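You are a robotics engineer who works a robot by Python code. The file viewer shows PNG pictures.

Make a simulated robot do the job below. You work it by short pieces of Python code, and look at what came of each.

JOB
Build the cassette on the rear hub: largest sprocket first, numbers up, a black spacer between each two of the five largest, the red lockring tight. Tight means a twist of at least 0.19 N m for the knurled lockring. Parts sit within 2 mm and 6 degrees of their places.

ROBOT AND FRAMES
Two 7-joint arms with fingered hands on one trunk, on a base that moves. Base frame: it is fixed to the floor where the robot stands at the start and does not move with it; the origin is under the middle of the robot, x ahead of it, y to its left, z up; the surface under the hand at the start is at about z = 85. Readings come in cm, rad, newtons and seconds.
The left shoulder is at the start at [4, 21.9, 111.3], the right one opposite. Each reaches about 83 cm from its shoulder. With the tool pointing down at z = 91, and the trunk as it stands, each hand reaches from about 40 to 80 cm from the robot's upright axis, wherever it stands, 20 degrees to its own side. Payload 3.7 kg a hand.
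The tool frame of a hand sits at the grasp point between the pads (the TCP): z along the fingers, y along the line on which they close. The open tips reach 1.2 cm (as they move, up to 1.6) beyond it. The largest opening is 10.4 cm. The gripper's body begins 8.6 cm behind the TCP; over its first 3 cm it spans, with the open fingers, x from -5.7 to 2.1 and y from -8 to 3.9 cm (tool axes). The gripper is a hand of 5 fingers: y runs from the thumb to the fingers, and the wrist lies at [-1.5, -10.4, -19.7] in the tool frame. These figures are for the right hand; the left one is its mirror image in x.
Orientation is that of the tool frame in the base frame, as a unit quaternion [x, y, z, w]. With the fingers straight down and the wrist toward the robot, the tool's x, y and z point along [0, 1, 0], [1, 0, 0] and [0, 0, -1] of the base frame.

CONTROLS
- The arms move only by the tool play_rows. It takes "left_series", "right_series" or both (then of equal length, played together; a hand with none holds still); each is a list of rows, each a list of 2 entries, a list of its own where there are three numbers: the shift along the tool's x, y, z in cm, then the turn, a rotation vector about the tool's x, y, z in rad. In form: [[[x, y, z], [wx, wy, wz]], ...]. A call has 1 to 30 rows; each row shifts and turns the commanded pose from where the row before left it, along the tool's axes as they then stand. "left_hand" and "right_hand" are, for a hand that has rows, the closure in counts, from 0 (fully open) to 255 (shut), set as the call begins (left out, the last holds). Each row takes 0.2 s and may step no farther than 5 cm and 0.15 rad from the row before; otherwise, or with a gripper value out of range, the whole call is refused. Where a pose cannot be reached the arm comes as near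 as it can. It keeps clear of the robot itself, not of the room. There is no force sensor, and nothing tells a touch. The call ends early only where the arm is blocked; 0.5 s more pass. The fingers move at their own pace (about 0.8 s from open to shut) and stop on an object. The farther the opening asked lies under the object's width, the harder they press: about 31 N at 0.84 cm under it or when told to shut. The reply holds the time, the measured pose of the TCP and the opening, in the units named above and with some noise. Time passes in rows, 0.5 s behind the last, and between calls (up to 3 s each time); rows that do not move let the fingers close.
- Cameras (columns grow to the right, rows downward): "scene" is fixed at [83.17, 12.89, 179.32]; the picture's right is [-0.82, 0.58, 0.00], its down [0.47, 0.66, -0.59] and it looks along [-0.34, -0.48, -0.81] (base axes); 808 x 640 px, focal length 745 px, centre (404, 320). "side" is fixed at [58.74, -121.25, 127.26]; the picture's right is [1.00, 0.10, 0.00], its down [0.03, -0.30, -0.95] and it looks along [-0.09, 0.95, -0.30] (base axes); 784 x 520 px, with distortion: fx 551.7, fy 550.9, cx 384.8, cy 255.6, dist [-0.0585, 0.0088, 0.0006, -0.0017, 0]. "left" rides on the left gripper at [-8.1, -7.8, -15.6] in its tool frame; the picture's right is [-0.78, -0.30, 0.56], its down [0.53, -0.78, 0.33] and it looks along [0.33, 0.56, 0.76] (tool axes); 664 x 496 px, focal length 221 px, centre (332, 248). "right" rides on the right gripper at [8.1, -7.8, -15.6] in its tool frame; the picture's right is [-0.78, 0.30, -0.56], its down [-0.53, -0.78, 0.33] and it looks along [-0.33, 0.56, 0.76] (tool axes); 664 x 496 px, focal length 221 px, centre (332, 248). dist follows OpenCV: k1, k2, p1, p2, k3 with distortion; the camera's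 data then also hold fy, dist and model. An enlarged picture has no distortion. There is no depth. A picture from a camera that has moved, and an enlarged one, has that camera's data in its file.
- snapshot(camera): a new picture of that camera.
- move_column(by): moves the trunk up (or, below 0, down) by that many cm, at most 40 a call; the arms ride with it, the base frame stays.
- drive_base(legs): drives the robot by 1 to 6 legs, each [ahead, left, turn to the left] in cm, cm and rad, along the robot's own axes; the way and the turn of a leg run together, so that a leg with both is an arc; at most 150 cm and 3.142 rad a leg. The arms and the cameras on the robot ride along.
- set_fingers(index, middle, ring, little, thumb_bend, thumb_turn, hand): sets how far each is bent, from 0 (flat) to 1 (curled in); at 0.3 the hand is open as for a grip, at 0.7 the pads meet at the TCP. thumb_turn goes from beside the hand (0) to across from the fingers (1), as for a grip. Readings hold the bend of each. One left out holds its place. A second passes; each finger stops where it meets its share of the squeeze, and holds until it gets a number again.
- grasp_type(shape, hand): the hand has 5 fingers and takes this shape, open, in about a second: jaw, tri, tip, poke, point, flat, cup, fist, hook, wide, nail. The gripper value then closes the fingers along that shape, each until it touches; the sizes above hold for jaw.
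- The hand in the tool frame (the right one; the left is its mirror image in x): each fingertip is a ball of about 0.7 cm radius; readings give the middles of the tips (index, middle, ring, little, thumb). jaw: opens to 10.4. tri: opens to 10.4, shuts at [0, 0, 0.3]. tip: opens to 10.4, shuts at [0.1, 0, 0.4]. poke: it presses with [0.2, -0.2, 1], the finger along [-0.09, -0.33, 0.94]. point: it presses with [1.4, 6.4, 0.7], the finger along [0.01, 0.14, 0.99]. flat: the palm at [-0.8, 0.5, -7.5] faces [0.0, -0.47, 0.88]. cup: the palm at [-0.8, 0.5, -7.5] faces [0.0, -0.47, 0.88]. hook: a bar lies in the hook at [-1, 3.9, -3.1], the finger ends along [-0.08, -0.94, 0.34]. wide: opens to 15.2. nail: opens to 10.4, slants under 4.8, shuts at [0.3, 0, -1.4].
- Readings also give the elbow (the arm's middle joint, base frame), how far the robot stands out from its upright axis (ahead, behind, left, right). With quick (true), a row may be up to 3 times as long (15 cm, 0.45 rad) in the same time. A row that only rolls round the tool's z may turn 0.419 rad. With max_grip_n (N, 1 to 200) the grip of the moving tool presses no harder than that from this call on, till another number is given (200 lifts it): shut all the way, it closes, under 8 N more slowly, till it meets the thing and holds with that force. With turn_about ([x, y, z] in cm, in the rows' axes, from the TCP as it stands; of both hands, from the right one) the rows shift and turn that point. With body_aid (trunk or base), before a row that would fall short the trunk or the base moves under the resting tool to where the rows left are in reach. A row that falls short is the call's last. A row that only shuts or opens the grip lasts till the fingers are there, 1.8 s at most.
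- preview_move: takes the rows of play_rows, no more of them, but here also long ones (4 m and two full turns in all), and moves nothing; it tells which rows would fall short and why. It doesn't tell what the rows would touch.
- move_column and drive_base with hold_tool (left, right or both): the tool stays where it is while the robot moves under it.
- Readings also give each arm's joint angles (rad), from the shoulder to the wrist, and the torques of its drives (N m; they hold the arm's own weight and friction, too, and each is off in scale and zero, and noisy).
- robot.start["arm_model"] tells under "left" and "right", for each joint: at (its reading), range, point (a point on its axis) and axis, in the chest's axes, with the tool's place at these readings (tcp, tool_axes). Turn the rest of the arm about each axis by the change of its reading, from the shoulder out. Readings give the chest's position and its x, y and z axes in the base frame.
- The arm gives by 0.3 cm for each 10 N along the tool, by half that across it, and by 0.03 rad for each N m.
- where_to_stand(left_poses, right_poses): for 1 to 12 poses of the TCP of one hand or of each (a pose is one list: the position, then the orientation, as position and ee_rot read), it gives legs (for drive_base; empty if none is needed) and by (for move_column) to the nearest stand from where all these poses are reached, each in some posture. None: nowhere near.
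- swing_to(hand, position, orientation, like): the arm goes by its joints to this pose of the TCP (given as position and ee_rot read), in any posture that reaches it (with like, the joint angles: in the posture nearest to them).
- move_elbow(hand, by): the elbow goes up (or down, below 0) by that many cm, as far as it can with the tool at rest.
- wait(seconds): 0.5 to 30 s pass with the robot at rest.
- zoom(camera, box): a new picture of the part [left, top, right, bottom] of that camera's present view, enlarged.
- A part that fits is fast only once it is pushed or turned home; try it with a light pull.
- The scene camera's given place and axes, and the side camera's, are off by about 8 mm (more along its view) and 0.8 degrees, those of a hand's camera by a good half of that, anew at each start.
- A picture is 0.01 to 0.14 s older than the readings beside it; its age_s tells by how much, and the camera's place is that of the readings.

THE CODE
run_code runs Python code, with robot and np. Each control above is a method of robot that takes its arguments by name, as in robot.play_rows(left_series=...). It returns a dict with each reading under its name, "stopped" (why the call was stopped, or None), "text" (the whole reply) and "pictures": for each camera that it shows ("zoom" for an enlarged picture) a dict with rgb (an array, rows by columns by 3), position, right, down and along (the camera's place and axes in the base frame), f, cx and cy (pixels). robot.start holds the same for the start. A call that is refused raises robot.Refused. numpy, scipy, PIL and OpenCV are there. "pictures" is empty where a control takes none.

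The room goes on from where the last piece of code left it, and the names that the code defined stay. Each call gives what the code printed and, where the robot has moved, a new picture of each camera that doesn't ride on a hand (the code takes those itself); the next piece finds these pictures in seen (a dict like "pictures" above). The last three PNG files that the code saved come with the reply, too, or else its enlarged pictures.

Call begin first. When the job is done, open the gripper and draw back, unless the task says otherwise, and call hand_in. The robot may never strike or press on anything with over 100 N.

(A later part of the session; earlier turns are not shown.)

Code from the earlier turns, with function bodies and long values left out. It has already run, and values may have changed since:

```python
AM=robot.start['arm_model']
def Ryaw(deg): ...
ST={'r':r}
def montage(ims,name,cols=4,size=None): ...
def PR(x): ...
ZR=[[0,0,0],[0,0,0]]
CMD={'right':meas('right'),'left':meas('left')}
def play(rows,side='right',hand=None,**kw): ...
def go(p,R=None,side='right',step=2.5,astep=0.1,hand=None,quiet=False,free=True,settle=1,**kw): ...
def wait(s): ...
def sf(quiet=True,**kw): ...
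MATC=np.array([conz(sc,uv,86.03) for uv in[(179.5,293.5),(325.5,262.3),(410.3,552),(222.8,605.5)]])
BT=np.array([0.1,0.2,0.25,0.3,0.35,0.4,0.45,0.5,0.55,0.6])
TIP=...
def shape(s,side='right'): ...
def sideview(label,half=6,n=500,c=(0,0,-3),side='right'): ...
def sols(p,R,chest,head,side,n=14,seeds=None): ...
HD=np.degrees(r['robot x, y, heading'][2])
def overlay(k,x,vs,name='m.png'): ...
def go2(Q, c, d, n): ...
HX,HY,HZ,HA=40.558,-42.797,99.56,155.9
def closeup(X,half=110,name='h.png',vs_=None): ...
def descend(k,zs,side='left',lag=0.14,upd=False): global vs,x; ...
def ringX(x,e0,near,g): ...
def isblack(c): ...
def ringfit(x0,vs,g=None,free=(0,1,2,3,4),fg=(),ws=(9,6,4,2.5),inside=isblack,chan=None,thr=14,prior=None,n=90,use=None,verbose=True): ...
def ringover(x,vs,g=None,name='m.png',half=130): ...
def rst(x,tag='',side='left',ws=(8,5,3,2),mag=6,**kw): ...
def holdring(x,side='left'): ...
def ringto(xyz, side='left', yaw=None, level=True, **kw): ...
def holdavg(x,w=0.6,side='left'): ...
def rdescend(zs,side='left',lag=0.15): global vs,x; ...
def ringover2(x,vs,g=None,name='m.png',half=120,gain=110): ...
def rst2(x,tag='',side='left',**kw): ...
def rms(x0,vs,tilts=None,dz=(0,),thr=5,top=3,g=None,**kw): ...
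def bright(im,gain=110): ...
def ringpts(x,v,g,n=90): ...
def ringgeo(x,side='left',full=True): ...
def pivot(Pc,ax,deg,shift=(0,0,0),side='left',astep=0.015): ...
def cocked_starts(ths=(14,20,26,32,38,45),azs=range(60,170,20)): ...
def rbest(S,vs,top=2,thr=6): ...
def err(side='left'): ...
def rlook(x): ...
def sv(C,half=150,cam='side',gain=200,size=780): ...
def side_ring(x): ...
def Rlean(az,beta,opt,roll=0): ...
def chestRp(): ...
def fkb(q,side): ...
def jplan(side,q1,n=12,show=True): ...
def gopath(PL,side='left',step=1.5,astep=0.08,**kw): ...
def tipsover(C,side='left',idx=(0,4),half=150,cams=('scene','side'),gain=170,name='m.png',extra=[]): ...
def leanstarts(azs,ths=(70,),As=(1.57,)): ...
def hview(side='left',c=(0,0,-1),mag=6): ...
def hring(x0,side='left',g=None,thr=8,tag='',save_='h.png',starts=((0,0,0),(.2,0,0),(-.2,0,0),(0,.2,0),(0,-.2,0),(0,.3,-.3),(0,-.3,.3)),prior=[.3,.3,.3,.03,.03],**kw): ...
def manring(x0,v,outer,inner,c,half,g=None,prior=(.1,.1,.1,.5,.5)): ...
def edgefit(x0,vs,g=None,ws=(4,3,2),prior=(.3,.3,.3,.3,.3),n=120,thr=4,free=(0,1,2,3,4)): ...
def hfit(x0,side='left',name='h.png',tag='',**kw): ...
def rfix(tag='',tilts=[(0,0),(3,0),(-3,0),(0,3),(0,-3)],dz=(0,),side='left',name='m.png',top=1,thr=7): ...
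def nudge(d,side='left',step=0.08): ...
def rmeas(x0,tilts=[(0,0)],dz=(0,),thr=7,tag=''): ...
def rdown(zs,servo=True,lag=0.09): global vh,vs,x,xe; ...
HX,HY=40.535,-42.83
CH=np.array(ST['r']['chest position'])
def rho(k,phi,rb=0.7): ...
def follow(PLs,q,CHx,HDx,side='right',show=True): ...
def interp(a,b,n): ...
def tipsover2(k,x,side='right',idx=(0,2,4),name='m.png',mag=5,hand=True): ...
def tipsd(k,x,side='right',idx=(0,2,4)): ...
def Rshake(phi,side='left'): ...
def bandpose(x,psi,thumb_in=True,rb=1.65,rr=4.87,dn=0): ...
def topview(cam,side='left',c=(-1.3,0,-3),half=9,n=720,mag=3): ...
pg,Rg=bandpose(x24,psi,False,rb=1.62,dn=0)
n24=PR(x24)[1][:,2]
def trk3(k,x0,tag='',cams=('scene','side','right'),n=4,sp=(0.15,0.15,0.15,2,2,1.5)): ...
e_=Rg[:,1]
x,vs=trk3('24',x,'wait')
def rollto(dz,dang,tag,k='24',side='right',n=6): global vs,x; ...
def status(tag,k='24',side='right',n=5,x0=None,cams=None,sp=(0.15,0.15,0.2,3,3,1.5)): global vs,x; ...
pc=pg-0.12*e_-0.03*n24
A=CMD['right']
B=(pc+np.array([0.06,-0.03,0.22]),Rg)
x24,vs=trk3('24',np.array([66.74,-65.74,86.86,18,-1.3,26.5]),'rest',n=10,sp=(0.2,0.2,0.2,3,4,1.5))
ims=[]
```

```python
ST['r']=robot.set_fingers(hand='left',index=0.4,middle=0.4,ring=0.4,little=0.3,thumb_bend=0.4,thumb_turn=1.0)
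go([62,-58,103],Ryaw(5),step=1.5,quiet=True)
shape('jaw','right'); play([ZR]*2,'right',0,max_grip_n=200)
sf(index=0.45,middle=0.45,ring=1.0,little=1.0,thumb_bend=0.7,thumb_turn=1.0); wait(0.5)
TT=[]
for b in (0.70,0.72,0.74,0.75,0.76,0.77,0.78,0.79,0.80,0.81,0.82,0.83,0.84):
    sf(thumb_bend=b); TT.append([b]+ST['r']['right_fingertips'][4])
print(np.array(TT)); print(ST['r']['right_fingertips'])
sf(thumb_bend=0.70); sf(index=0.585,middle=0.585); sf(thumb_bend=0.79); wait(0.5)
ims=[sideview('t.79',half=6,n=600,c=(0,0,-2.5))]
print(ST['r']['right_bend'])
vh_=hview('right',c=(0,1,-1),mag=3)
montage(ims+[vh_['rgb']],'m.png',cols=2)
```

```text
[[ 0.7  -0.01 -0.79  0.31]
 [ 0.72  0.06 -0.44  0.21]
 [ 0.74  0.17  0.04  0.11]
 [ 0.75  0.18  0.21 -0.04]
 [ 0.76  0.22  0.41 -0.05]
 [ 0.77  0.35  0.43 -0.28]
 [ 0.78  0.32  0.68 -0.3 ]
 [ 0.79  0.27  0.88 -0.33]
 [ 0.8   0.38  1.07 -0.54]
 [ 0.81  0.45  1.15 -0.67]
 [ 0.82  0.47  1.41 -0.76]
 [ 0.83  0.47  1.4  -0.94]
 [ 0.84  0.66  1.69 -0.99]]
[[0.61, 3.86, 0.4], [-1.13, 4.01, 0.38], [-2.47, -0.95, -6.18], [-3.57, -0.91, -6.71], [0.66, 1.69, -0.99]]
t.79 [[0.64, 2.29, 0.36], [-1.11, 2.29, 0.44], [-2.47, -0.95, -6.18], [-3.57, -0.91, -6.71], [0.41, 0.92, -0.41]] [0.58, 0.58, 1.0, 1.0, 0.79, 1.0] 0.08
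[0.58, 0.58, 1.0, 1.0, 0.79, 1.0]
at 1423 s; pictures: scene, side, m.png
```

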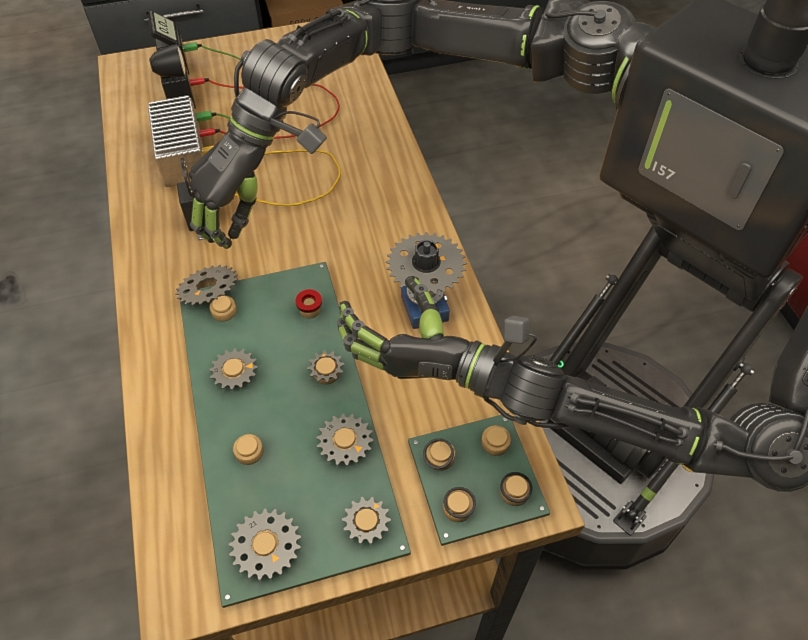

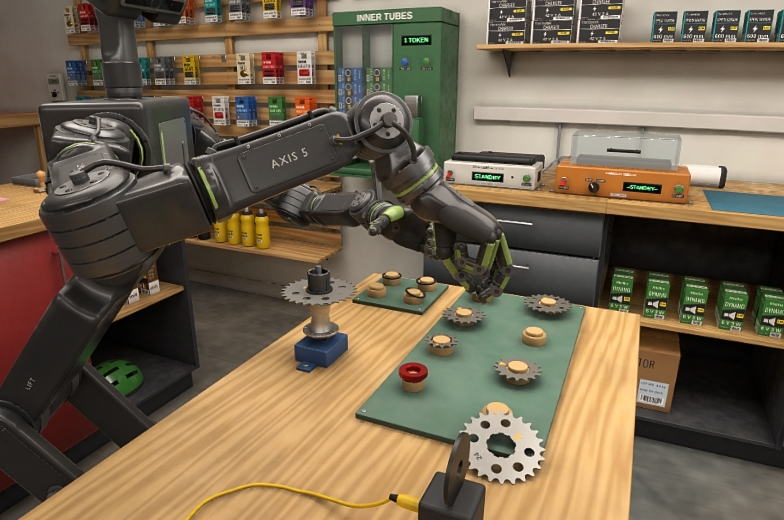

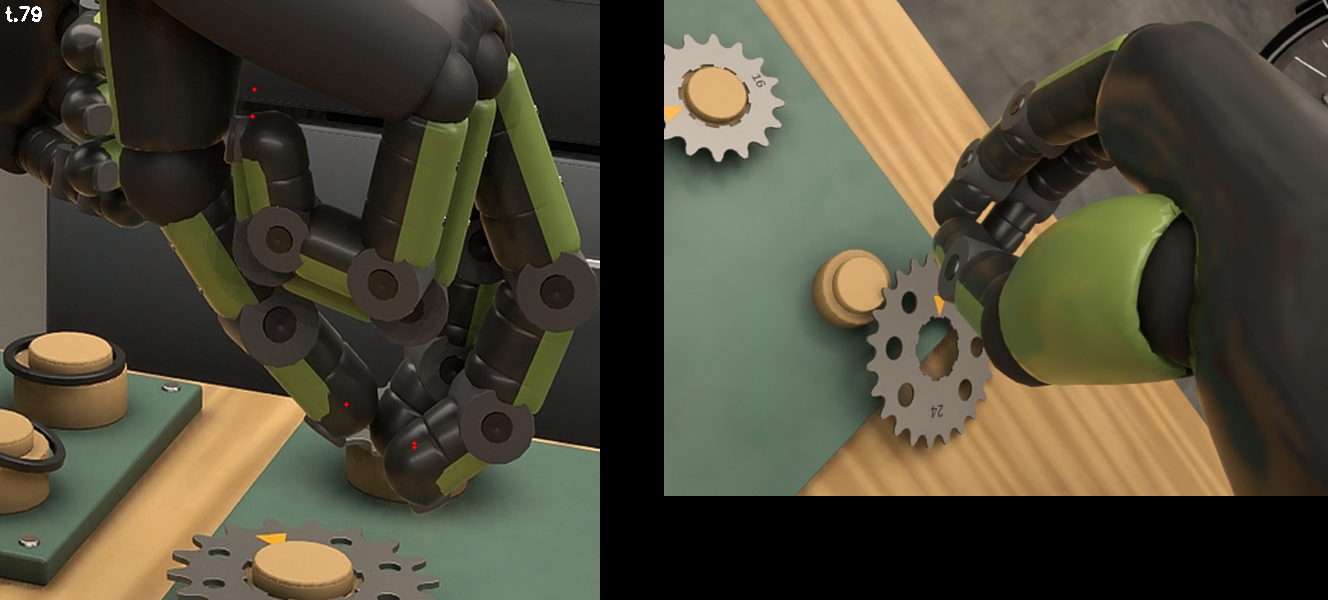

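```python
from scipy.optimize import minimize
from matplotlib.path import Path as MPath
```

```text
Traceback (most recent call last):
  File "code235", line 2, in <module>
    from matplotlib.path import Path as MPath
ModuleNotFoundError: No module named 'matplotlib'
at 1423 s; pictures: none, as the robot has not moved
```

```python
from scipy.optimize import minimize
MC=np.array(MATC,float)[:,:2]
def inmat(P):
    s=[(np.cross(MC[(i+1)%4]-MC[i],P[:,:2]-MC[i]))/np.linalg.norm(MC[(i+1)%4]-MC[i]) for i in range(4)]
    s=np.array(s); s*=np.sign(np.cross(MC[1]-MC[0],MC[2]-MC[0])); return s.min(0)   # >0 inside
EDG=np.vstack([MC[i]+np.linspace(0,1,600)[:,None]*(MC[(i+1)%4]-MC[i]) for i in range(4)])
aa=np.radians(np.arange(0,360,2.)); CIR=np.c_[np.cos(aa),np.sin(aa)]
PEG=np.array([66.79,-59.90])
def restz(c,tl,Rr=5.0,peg=PEG):
    Rd=PR(np.r_[0,0,0,tl,0])[1]; n=Rd[:,2]; zs=[]
    for r_ in (Rr,1.65):
        Q=(np.c_[CIR*r_,np.zeros(len(CIR))])@Rd.T; P=Q[:,:2]+c; h=np.where(inmat(P)>0,86.03,85.14); d=np.linalg.norm(P-peg,axis=1)
        h=np.where(d<1.95,87.55,h); h=np.where(d<1.45,88.15,h); zs.append((h-Q[:,2]).max())
    for S,h in ((EDG,86.03),(peg+1.95*CIR,87.55),(peg+1.45*CIR,88.15)):
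        D=S-c; dz=-(D@n[:2])/n[2]; r_=np.sqrt((D**2).sum(1)+dz**2); m=(r_<Rr)&(r_>1.65)
        if m.any(): zs.append((h-dz[m]).max())
    return max(zs)
def rest(c,t0=(20,0)):
    c=np.array(c,float); o=min((minimize(lambda t:restz(c,t),np.array(t0)+d,method='Nelder-Mead',options=dict(xatol=0.05,fatol=1e-4,initial_simplex=np.array(t0)+d+np.array([[0,0],[2,0],[0,2.]]))) for d in ((0,0),(2,-3),(3,3))),key=lambda o:o.fun)
    n=PR(np.r_[0,0,0,o.x,0])[1][:,2]; return np.r_[np.r_[c,o.fun]+0.18*n,o.x,x24[5]]
def seg(a,b,n=5): return np.array(a)+np.linspace(0,1,n)[:,None]*(np.array(b)-np.array(a))
FB=np.vstack([seg((.6,2.3,.42),(.6,3.1,-.85)),seg((.6,3.1,-.85),(.6,3.5,-3.2)),seg((-1.1,2.3,.42),(-1.1,3.85,-.5)),seg((-1.1,3.85,-.5),(-1.1,5.05,-3.15)),seg((-1.1,5.05,-3.15),(-1.1,3.7,-7.5)),seg((-2.6,2.2,-3.25),(-2.6,-.6,-4.4)),seg((-2.6,2.2,-3.25),(-2.6,3,-7.5)),seg((-3.8,1.55,-4.2),(-3.8,-.45,-5.1))])
def platepose(x,psi,rp,pitch=29,dn=0.0,skew=0,side='right',xc=-0.25):
    # fingers under the plate, contact midpoint at radius rp, azimuth psi (tilt frame)
    t,Rd=PR(np.r_[x[:5],0]); n=Rd[:,2]; E=lambda a:Rd@np.array([np.cos(np.radians(a)),np.sin(np.radians(a)),0])
    f=-E(psi+skew); c,s=np.cos(np.radians(pitch)),np.sin(np.radians(pitch)); z=c*f-s*n; y=-s*f-c*n; R=np.c_[np.cross(y,z),y,z]
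    ball=t+E(psi)*rp-n*(0.18+0.7+dn); return ball-R@np.array([xc if side=='right' else -xc,2.3,0.42]),R
def cyld(P,c,r,h):
    dr=np.linalg.norm(P[:,:2]-c,axis=1)-r; dz=P[:,2]-h; return np.where((dr<0)&(dz<0),np.maximum(dr,dz),np.hypot(np.maximum(dr,0),np.maximum(dz,0)))
def fclear(p,R,peg=PEG):
    P=p+FB@R.T; m=np.hypot(np.maximum(-inmat(P),0),np.maximum(P[:,2]-86.03,0))
    return round(min(m.min(),(P[:,2]-85.1).min())-0.8,2),round(min(cyld(P,peg,1.95,87.55).min(),cyld(P,peg,1.45,88.15).min())-0.75,2)
for c in ((66.74,-65.7),(66.7,-65),(66.7,-64.3),(66.7,-63.8),(66.7,-63.3),(66,-64),(66,-63.4),(65,-63.5),(65,-63),(67.5,-64),(66.7,-62)):
    xr=rest(c); b=sorted([(min(fclear(*platepose(xr,ps,3.9,skew=sk))),ps,sk,fclear(*platepose(xr,ps,3.9,skew=sk))) for ps in range(90,200,4) for sk in (0,8)],reverse=True)[0]
    print(c,np.round(xr,2),b)
```

```text
(66.74, -65.7) [ 66.74 -65.76  86.88  18.31  -0.26  26.75] (np.float64(-0.13), 126, 8, (np.float64(-0.13), np.float64(-0.08)))
(66.7, -65) [ 66.7  -65.06  87.    19.81  -0.33  26.75] (np.float64(0.0), 134, 0, (np.float64(0.0), np.float64(0.05)))
(66.7, -64.3) [ 66.69 -64.37  87.15  21.55  -1.99  26.75] (np.float64(0.02), 138, 8, (np.float64(0.07), np.float64(0.02)))
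(66.7, -63.8) [ 66.69 -63.87  87.28  22.94  -3.8   26.75] (np.float64(0.06), 142, 8, (np.float64(0.06), np.float64(0.12)))
(66.7, -63.3) [ 66.68 -63.37  87.43  24.46  -6.08  26.75] (np.float64(0.04), 146, 0, (np.float64(0.04), np.float64(0.16)))
(66, -64) [ 65.99 -64.07  87.2   21.86  -4.22  26.75] (np.float64(0.14), 134, 0, (np.float64(0.14), np.float64(0.25)))
(66, -63.4) [ 65.98 -63.47  87.35  23.58  -5.43  26.75] (np.float64(0.28), 134, 8, (np.float64(0.28), np.float64(0.29)))
(65, -63.5) [ 64.97 -63.56  87.24  20.28 -10.28  26.75] (np.float64(0.17), 118, 8, (np.float64(0.17), np.float64(0.24)))
(65, -63) [ 64.97 -63.07  87.36  21.51 -11.18  26.75] (np.float64(0.32), 118, 8, (np.float64(0.32), np.float64(0.37)))
(67.5, -64) [ 67.49 -64.07  87.27  22.73  -4.08  26.75] (np.float64(-0.17), 150, 0, (np.float64(-0.17), np.float64(-0.12)))
(66.7, -62) [ 66.7  -62.07  87.86  21.33  -0.75  26.75] (np.float64(0.51), 150, 8, (np.float64(0.51), np.float64(0.6)))
at 1423 s; pictures: none, as the robot has not moved
```

```python
shape('poke','right'); wait(0.5)
print(ST['r']['right_fingertips'],ST['r']['right_bend'])
TIPP=np.array(ST['r']['right_fingertips'][0])
c0=x24[:2]+[0,0.056]; c1=np.array([65.2,-62.9]); ud=(c1-c0)/np.linalg.norm(c1-c0)
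XR=[rest(c0+(c1-c0)*s) for s in np.linspace(0,1,7)]
Rpk=PR(np.r_[0,0,0,17,-3,0])[1]@Ryaw(0)
def ballat(xr,r_=0.92,dn=0.05):
    t,Rd=PR(np.r_[xr[:5],0]); n=Rd[:,2]; e=np.r_[ud,-(ud@n[:2])/n[2]]; e/=np.linalg.norm(e); return t+e*r_+n*(dn-0.09)
for xr in XR:
    b=ballat(xr); print(np.round(xr,2),np.round(b,2),'peg %.2f'%(min(cyld(b[None],PEG,1.95,87.55)[0],cyld(b[None],PEG,1.45,88.15)[0])-0.7),'mat %.2f'%(b[2]-86.03-0.85))
b0=ballat(x24,0.5,0.15)
go(b0+4*Rpk@[0,0,-1]-Rpk@TIPP,Rpk,step=1.5,astep=0.06)
go(b0+1.2*Rpk@[0,0,-1]-Rpk@TIPP,Rpk,step=0.6)
tipsover2('24',x24,idx=(0,),mag=5)
```

```text
[[0.29, 0.1, 0.3], [-0.8, -0.39, -4.72], [-2.54, -0.69, -5.5], [-3.75, -0.81, -6.07], [0.57, -0.3, -4.09]] [0.71, 0.93, 0.95, 0.96, 1.0, 1.0]
[ 66.74 -65.75  86.88  18.32  -0.32  26.75] [ 66.32 -64.96  87.1 ] peg 2.44 mat 0.22
[ 66.48 -65.29  86.96  19.25  -1.01  26.75] [ 66.06 -64.5   87.18] peg 2.01 mat 0.30
[ 66.22 -64.83  87.04  20.16  -2.47  26.75] [ 65.8  -64.04  87.27] peg 1.61 mat 0.39
[ 65.96 -64.36  87.13  21.02  -4.08  26.75] [ 65.54 -63.58  87.36] peg 1.23 mat 0.48
[ 65.7  -63.9   87.22  21.8   -5.85  26.75] [ 65.27 -63.11  87.45] peg 0.90 mat 0.57
[ 65.43 -63.43  87.32  22.18  -8.52  26.75] [ 65.01 -62.64  87.53] peg 0.62 mat 0.65
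[ 65.17 -62.97  87.41  22.38 -10.96  26.75] [ 64.74 -62.17  87.61] peg 0.41 mat 0.73
go right [ 66.193 -66.882  91.078] yaw -0.4 err [-0.07 -0.03 -0.04] [ 0.17  0.01 -0.16] q [ 1.    1.17 -0.98  1.08  1.65 -0.82  0.  ]
go right [ 66.337 -66.064  88.404] yaw -0.4 err [-0.07  0.09 -0.12] [ 0.01  0.17 -0.14] q [ 0.96  1.14 -0.98  1.07  1.64 -0.77  0.  ]
   tips r [0.64] gap off deg [1.7] n [1.2]
at 1429 s; pictures: scene, side, m.png
```

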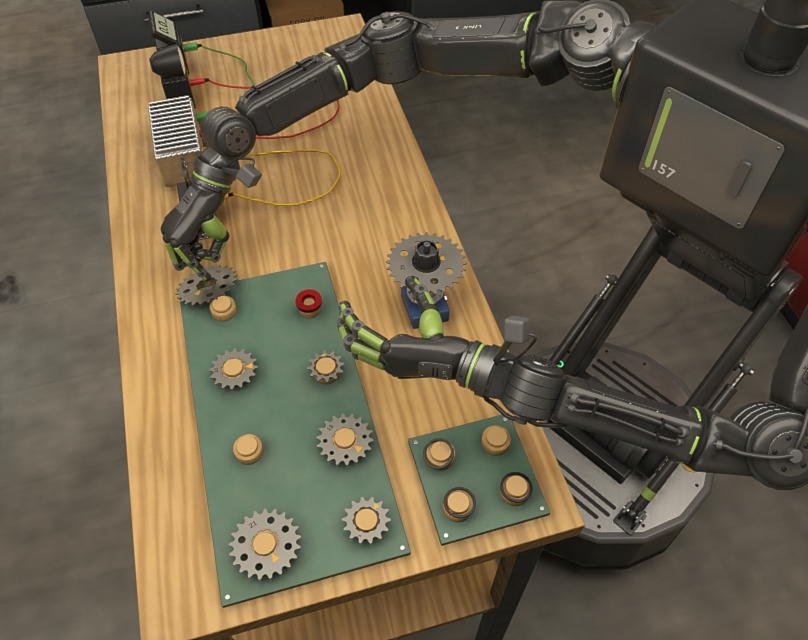

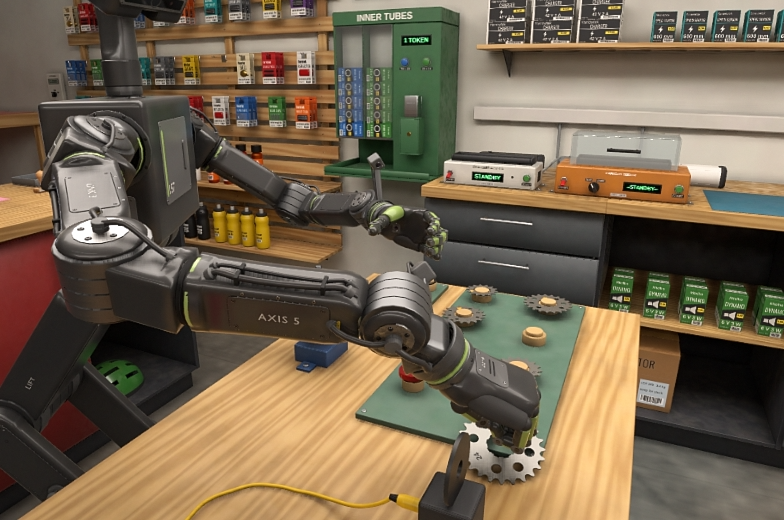

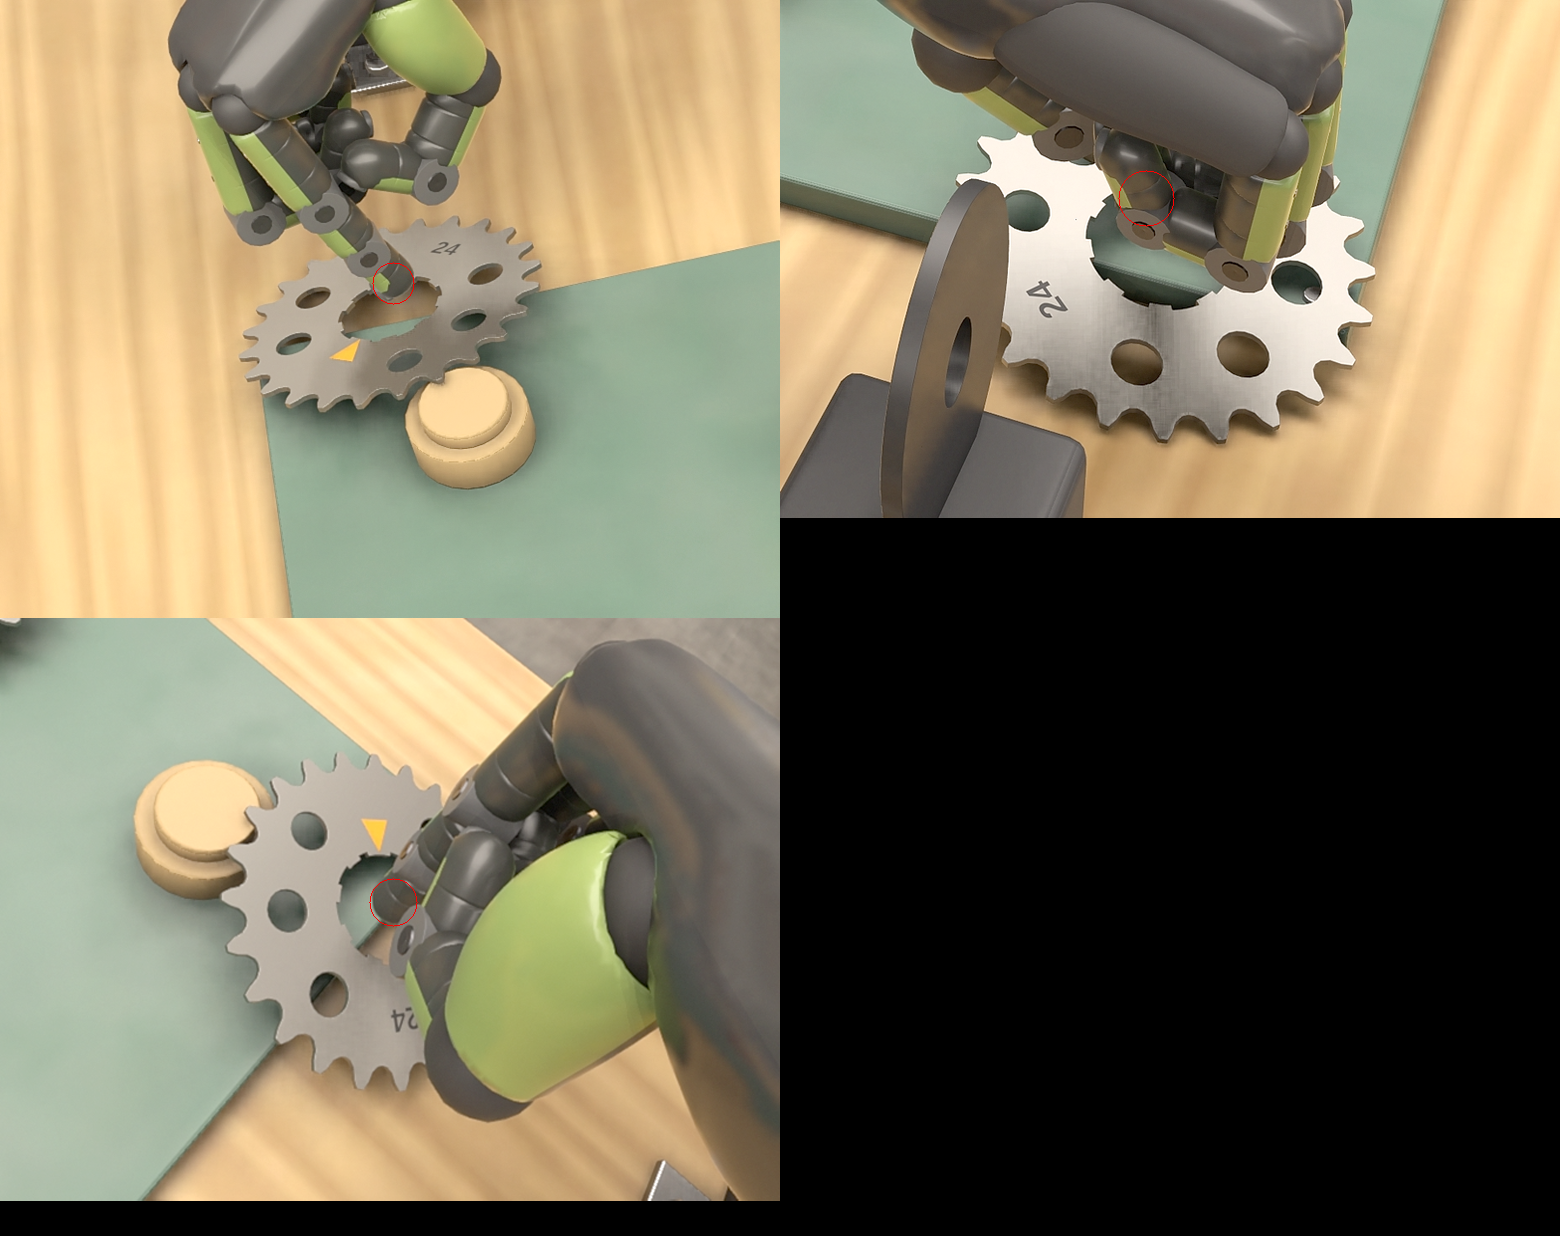

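```python
b0=ballat(x24,0.65,0.15)
go(b0-Rpk@TIPP+[0,0,0.03],Rpk,step=0.3,quiet=True,free=False)
x=x24.copy()
for i,xr in enumerate(XR[:4]):
    go(ballat(xr,0.92,0.08)-Rpk@TIPP,Rpk,step=0.12,quiet=True,free=False)
    x,vs=trk3('24',np.r_[xr[:5],x[5]],'pull%d'%i,n=5,sp=(0.25,0.25,0.1,2,2,3)); print('    model',np.round(xr,2),ST['r']['right_fingertips'][0])
overlay('24',x,vs)
```

```text
pull0 [ 66.74 -65.75  86.85  17.91   0.58  26.82] sc 796
    model [ 66.74 -65.75  86.88  18.32  -0.32  26.75] [0.29, 0.1, 0.3]
pull1 [ 66.45 -65.41  86.91  18.49  -2.56  26.81] sc 739
    model [ 66.48 -65.29  86.96  19.25  -1.01  26.75] [0.17, 0.02, 0.3]
pull2 [ 66.14 -64.94  86.98  19.4   -2.91  26.24] sc 728
    model [ 66.22 -64.83  87.04  20.16  -2.47  26.75] [0.17, 0.02, 0.3]
pull3 [ 65.79 -64.46  87.07  20.39  -2.89  26.9 ] sc 688
    model [ 65.96 -64.36  87.13  21.02  -4.08  26.75] [0.28, -0.19, 0.29]
at 1437 s; pictures: scene, side, m.png
```

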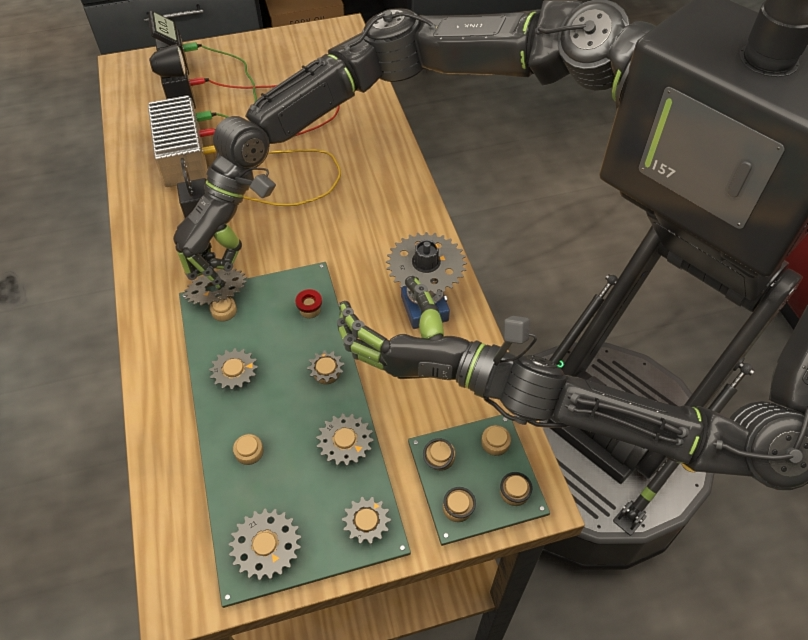

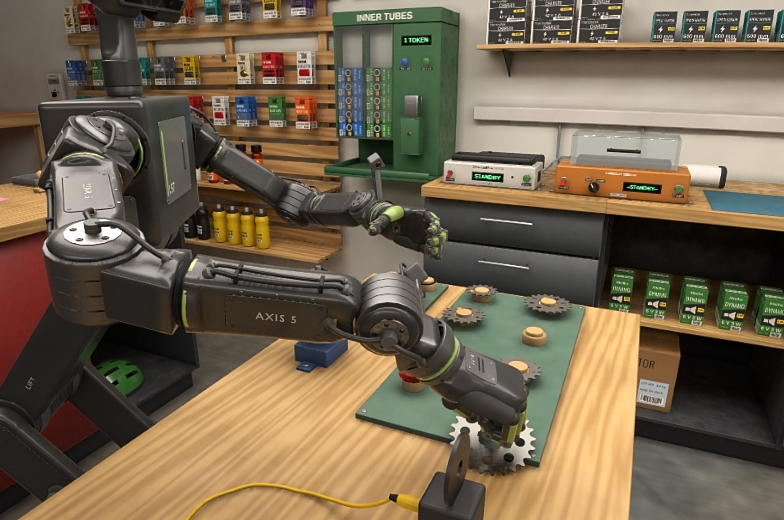

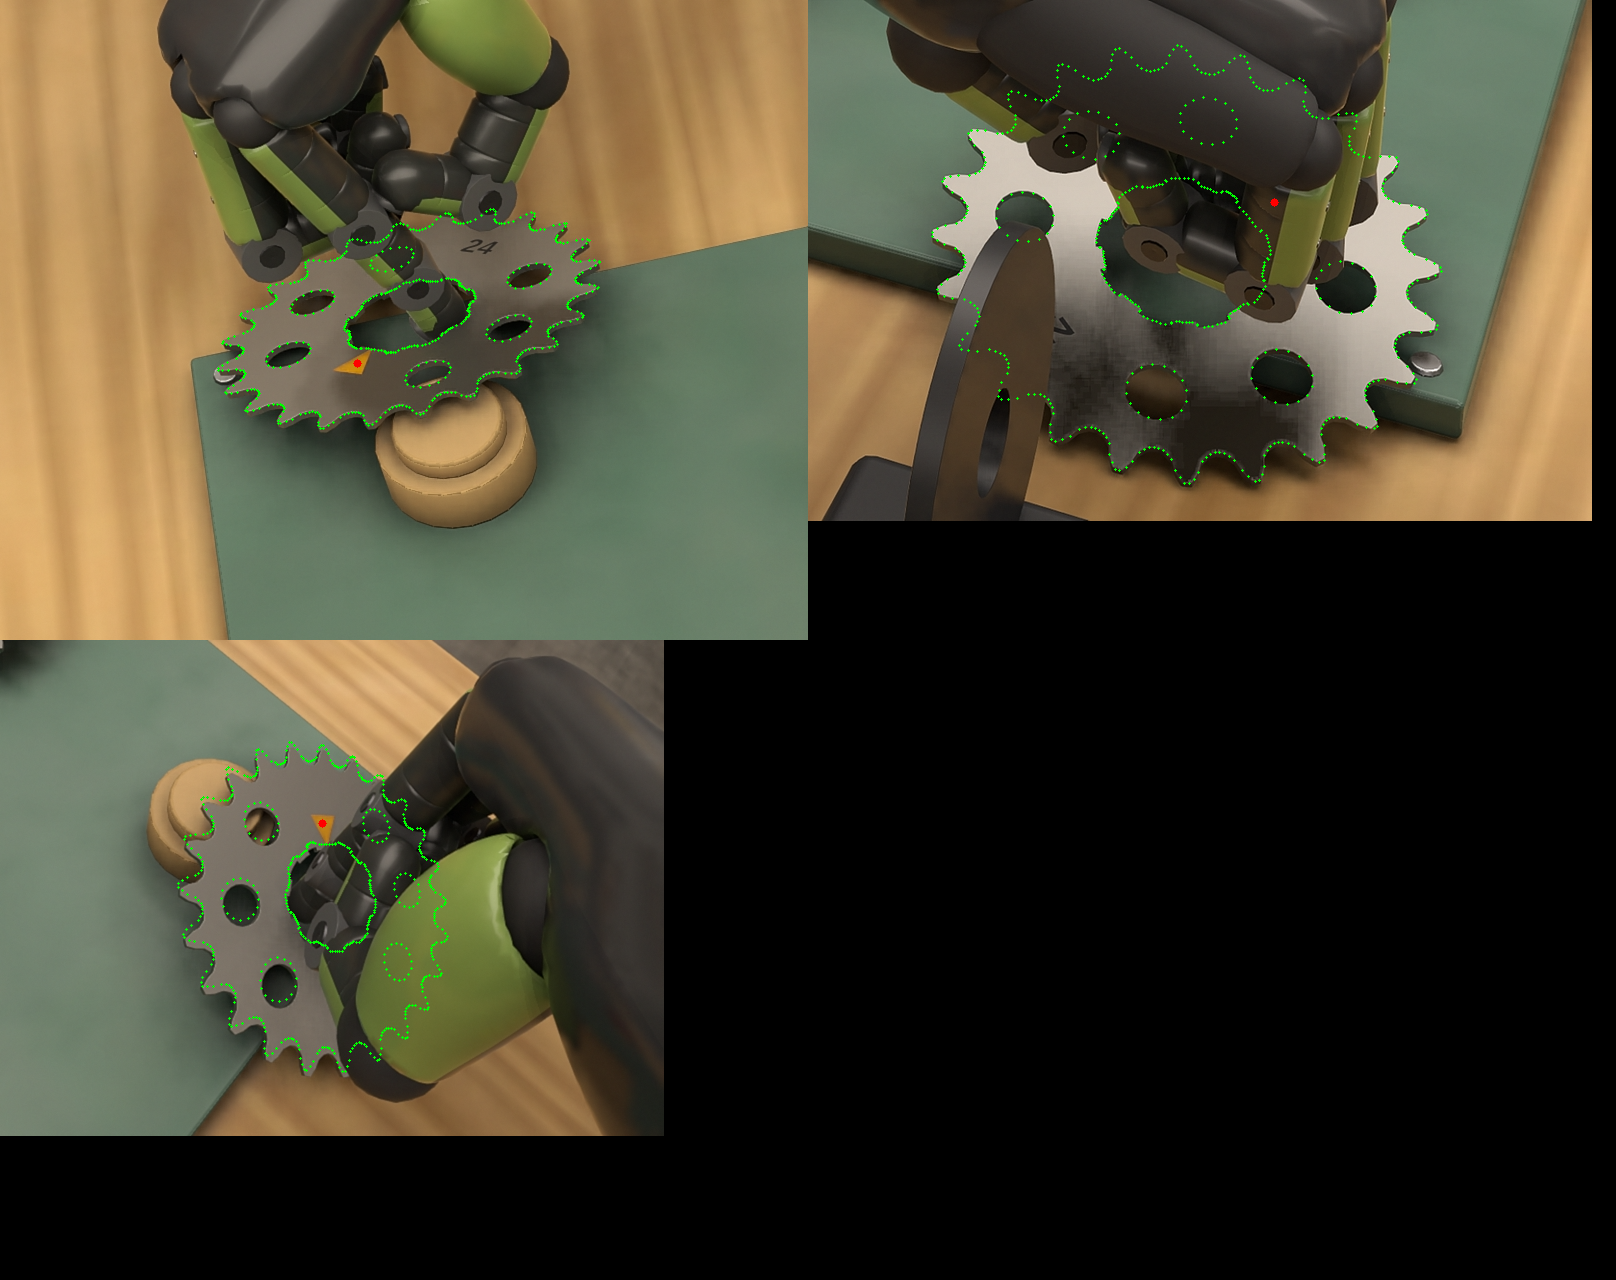

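```python
for i,xr in enumerate(XR[4:]):
    go(ballat(xr,0.92,0.05)-Rpk@TIPP+[0.1*(i+1),0.05,0],Rpk,step=0.12,quiet=True,free=False)
    x,vs=trk3('24',np.r_[xr[:5],x[5]],'pull%d'%i,n=5,sp=(0.25,0.25,0.1,2,2,3),cams=('scene','side')); print('    model',np.round(xr,2),ST['r']['right_fingertips'][0])
for i in range(2):
    nudge([0.08,-0.2,-0.05],'right',step=0.06); wait(0.5)
    x,vs=trk3('24',x,'back',n=5,sp=(0.2,0.2,0.1,2,2,2),cams=('scene','side'))
overlay('24',x,vs)
```

```text
pull0 [ 65.48 -64.03  87.15  20.18  -7.72  23.9 ] sc 614
    model [ 65.7  -63.9   87.22  21.8   -5.85  26.75] [0.16, 0.05, 0.29]
pull1 [ 65.2  -63.72  87.2   20.5   -8.33  24.33] sc 605
    model [ 65.43 -63.43  87.32  22.18  -8.52  26.75] [0.19, -0.12, 0.34]
pull2 [ 64.9  -63.2   87.29  20.92  -9.99  21.97] sc 568
    model [ 65.17 -62.97  87.41  22.38 -10.96  26.75] [0.23, 0.23, 0.29]
back [ 64.89 -63.21  87.28  20.94 -10.02  21.98] sc 540
back [ 64.89 -63.21  87.28  20.95 -10.06  21.97] sc 520
at 1447 s; pictures: scene, side, m.png
```

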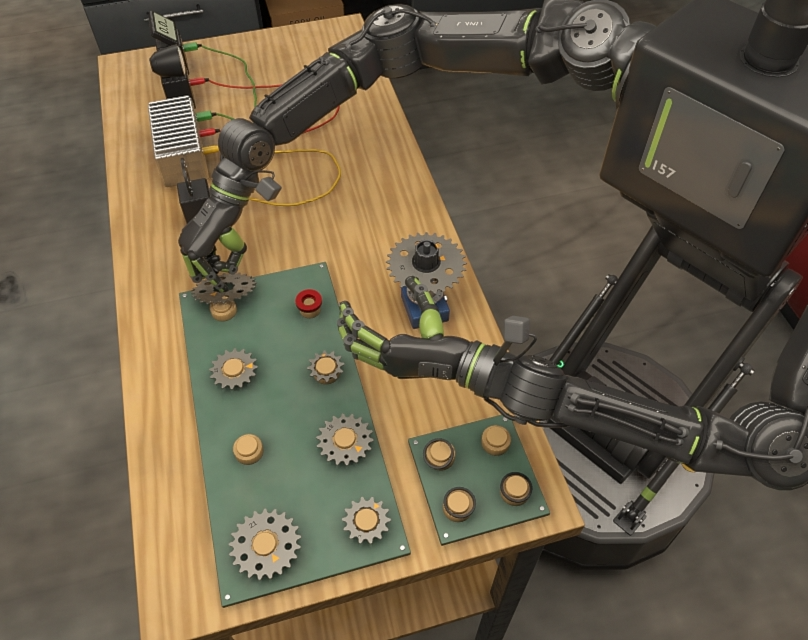

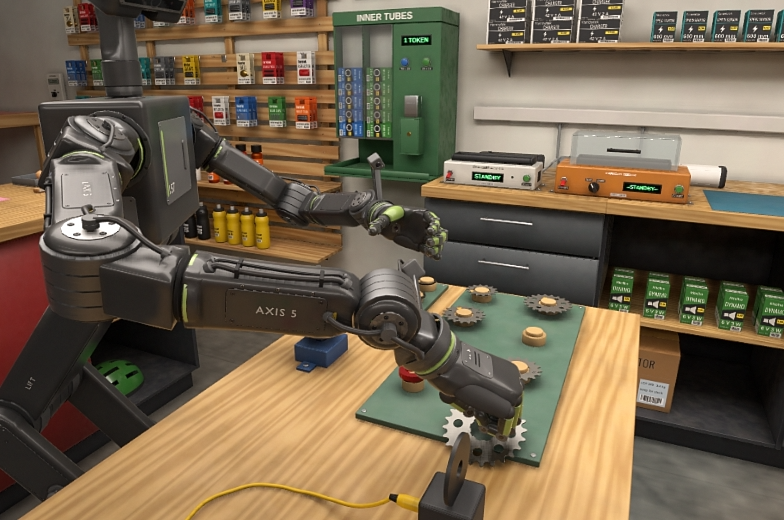

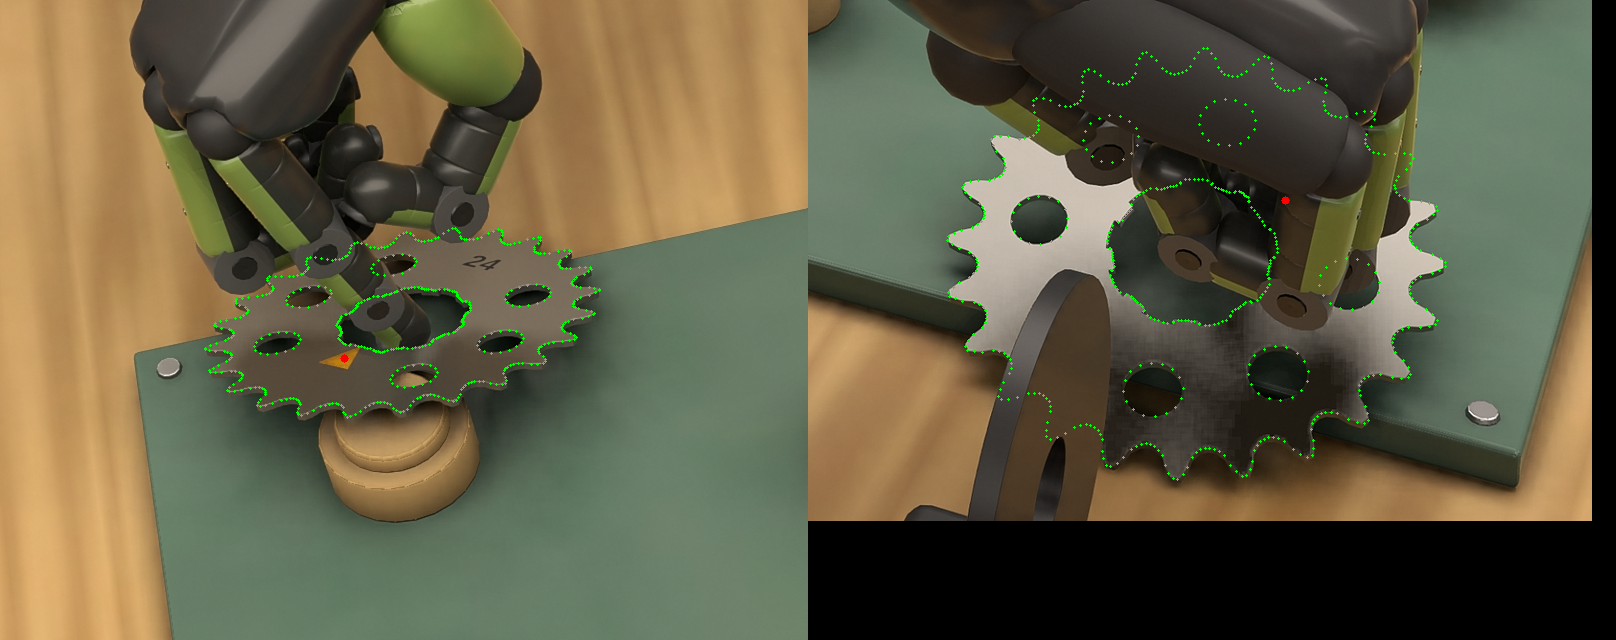

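```python
n24=PR(x)[1][:,2]
go(CMD['right'][0]+2.5*n24,step=0.3,quiet=True)
go(CMD['right'][0]+np.array([-2,2,8.]),Ryaw(5),step=1.2,astep=0.06,quiet=True)
x24,vs=trk3('24',x,'rest',n=6,cams=('scene','side'))
overlay('24',x24,vs)
for rp in (3.9,3.6):
    b=sorted([(min(fclear(*platepose(x24,ps,rp,skew=sk))),ps,sk,fclear(*platepose(x24,ps,rp,skew=sk))) for ps in range(90,200,2) for sk in (0,4,8)],reverse=True)[:4]
    print(rp,b)
pp,Rp=platepose(x24,118,3.8,skew=4)
print(pp,Rp.round(2),'wrist',pp+Rp@[-1.5,-10.4,-19.7],'cam',pp+Rp@[8.1,-7.8,-15.6])
S=sols(pp,Rp,CH,HD,'right',n=30)
for s in S[:8]: print(round(s[0],2),np.round(s[1],2),np.round(s[2]))
ph,Rh=platepose([HX,HY,100.5,0,0,HA],118-x24[5]+HA,3.8,skew=4)
print('hub wrist',ph+Rh@[-1.5,-10.4,-19.7],'cam',ph+Rh@[8.1,-7.8,-15.6])
S2=sols(ph,Rh,CH,HD,'right',n=30)
for s in S2[:8]: print(round(s[0],2),np.round(s[1],2),np.round(s[2]))
print(ST['r']['right_joint angles'],AM['right']['range'])
```

```text
rest [ 64.89 -63.21  87.28  20.93 -10.06  21.97] sc 932
3.9 [(np.float64(0.28), 118, 0, (np.float64(0.28), np.float64(0.31))), (np.float64(0.28), 116, 8, (np.float64(0.31), np.float64(0.28))), (np.float64(0.27), 118, 4, (np.float64(0.27), np.float64(0.35))), (np.float64(0.26), 118, 8, (np.float64(0.26), np.float64(0.4)))]
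3.6 [(np.float64(0.19), 118, 8, (np.float64(0.19), np.float64(0.2))), (np.float64(0.17), 120, 0, (np.float64(0.17), np.float64(0.23))), (np.float64(0.16), 118, 4, (np.float64(0.2), np.float64(0.16))), (np.float64(0.15), 120, 4, (np.float64(0.15), np.float64(0.27)))]
[ 63.001 -61.214  89.154] [[-0.82 -0.12  0.56]
 [-0.47  0.7  -0.54]
 [-0.33 -0.7  -0.63]] wrist [ 54.356 -57.278 109.36 ] cam [ 48.503 -62.139 101.755]
0.91 [ 1.35  1.11 -1.51  1.48  1.26 -1.1  -1.44] [ 29. -71. 114.]
0.85 [ 1.49  1.1  -1.72  1.47  1.32 -1.03 -1.42] [ 29. -71. 116.]
0.83 [ 1.19  1.09 -1.28  1.48 -1.95  1.18  1.67] [ 28. -71. 112.]
0.74 [ 1.57  1.1  -1.83  1.47  1.35 -0.99 -1.41] [ 29. -70. 117.]
0.66 [ 0.87  1.   -0.79  1.48 -2.13  1.35  1.58] [ 28. -69. 107.]
0.62 [ 0.82  0.97 -0.7   1.48 -2.17  1.39  1.55] [ 28. -69. 105.]
0.47 [ 0.68  0.82 -0.38  1.47  0.79 -1.54 -1.71] [ 28. -66. 101.]
0.46 [ 0.67  0.8  -0.35  1.47  0.77 -1.55 -1.72] [ 28. -66. 101.]
hub wrist [ 35.362 -57.235 120.482] cam [ 45.239 -57.314 116.22 ]
0.24 [ 0.12  1.19  0.24  2.28  1.69 -1.71  2.72] [ 17. -75. 106.]
0.24 [ 0.86  1.64 -0.76  2.28  1.88 -1.25  2.62] [ 14. -78. 119.]
0.24 [ 0.93  1.64 -0.82  2.28  1.87 -1.26  2.63] [ 14. -78. 119.]
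0.24 [ 0.06  2.09 -0.24  2.28 -0.93  0.8  -0.79] [ 14. -74. 133.]
0.24 [ 0.07  2.08 -0.24  2.28 -0.93  0.8  -0.78] [ 14. -74. 132.]
0.24 [ 0.65  1.66 -0.57  2.28 -1.25  1.22 -0.53] [ 14. -78. 120.]
0.24 [ 1.53  1.62 -1.4   2.28 -1.29  1.3  -0.5 ] [ 14. -78. 118.]
0.23 [ 0.76  1.65 -0.66  2.28 -1.26  1.24 -0.52] [ 14. -78. 119.]
[1.19, 1.234, -1.047, 1.501, 1.222, -1.105, 0.346] [[-1.15192, 2.96706], [-0.40143, 2.56563], [-2.56563, 2.56563], [0.03491, 2.51327], [-2.86234, 2.86234], [-2.00713, 2.00713], [-3.00197, 3.00197]]
at 1451 s; pictures: scene, side, m.png
```

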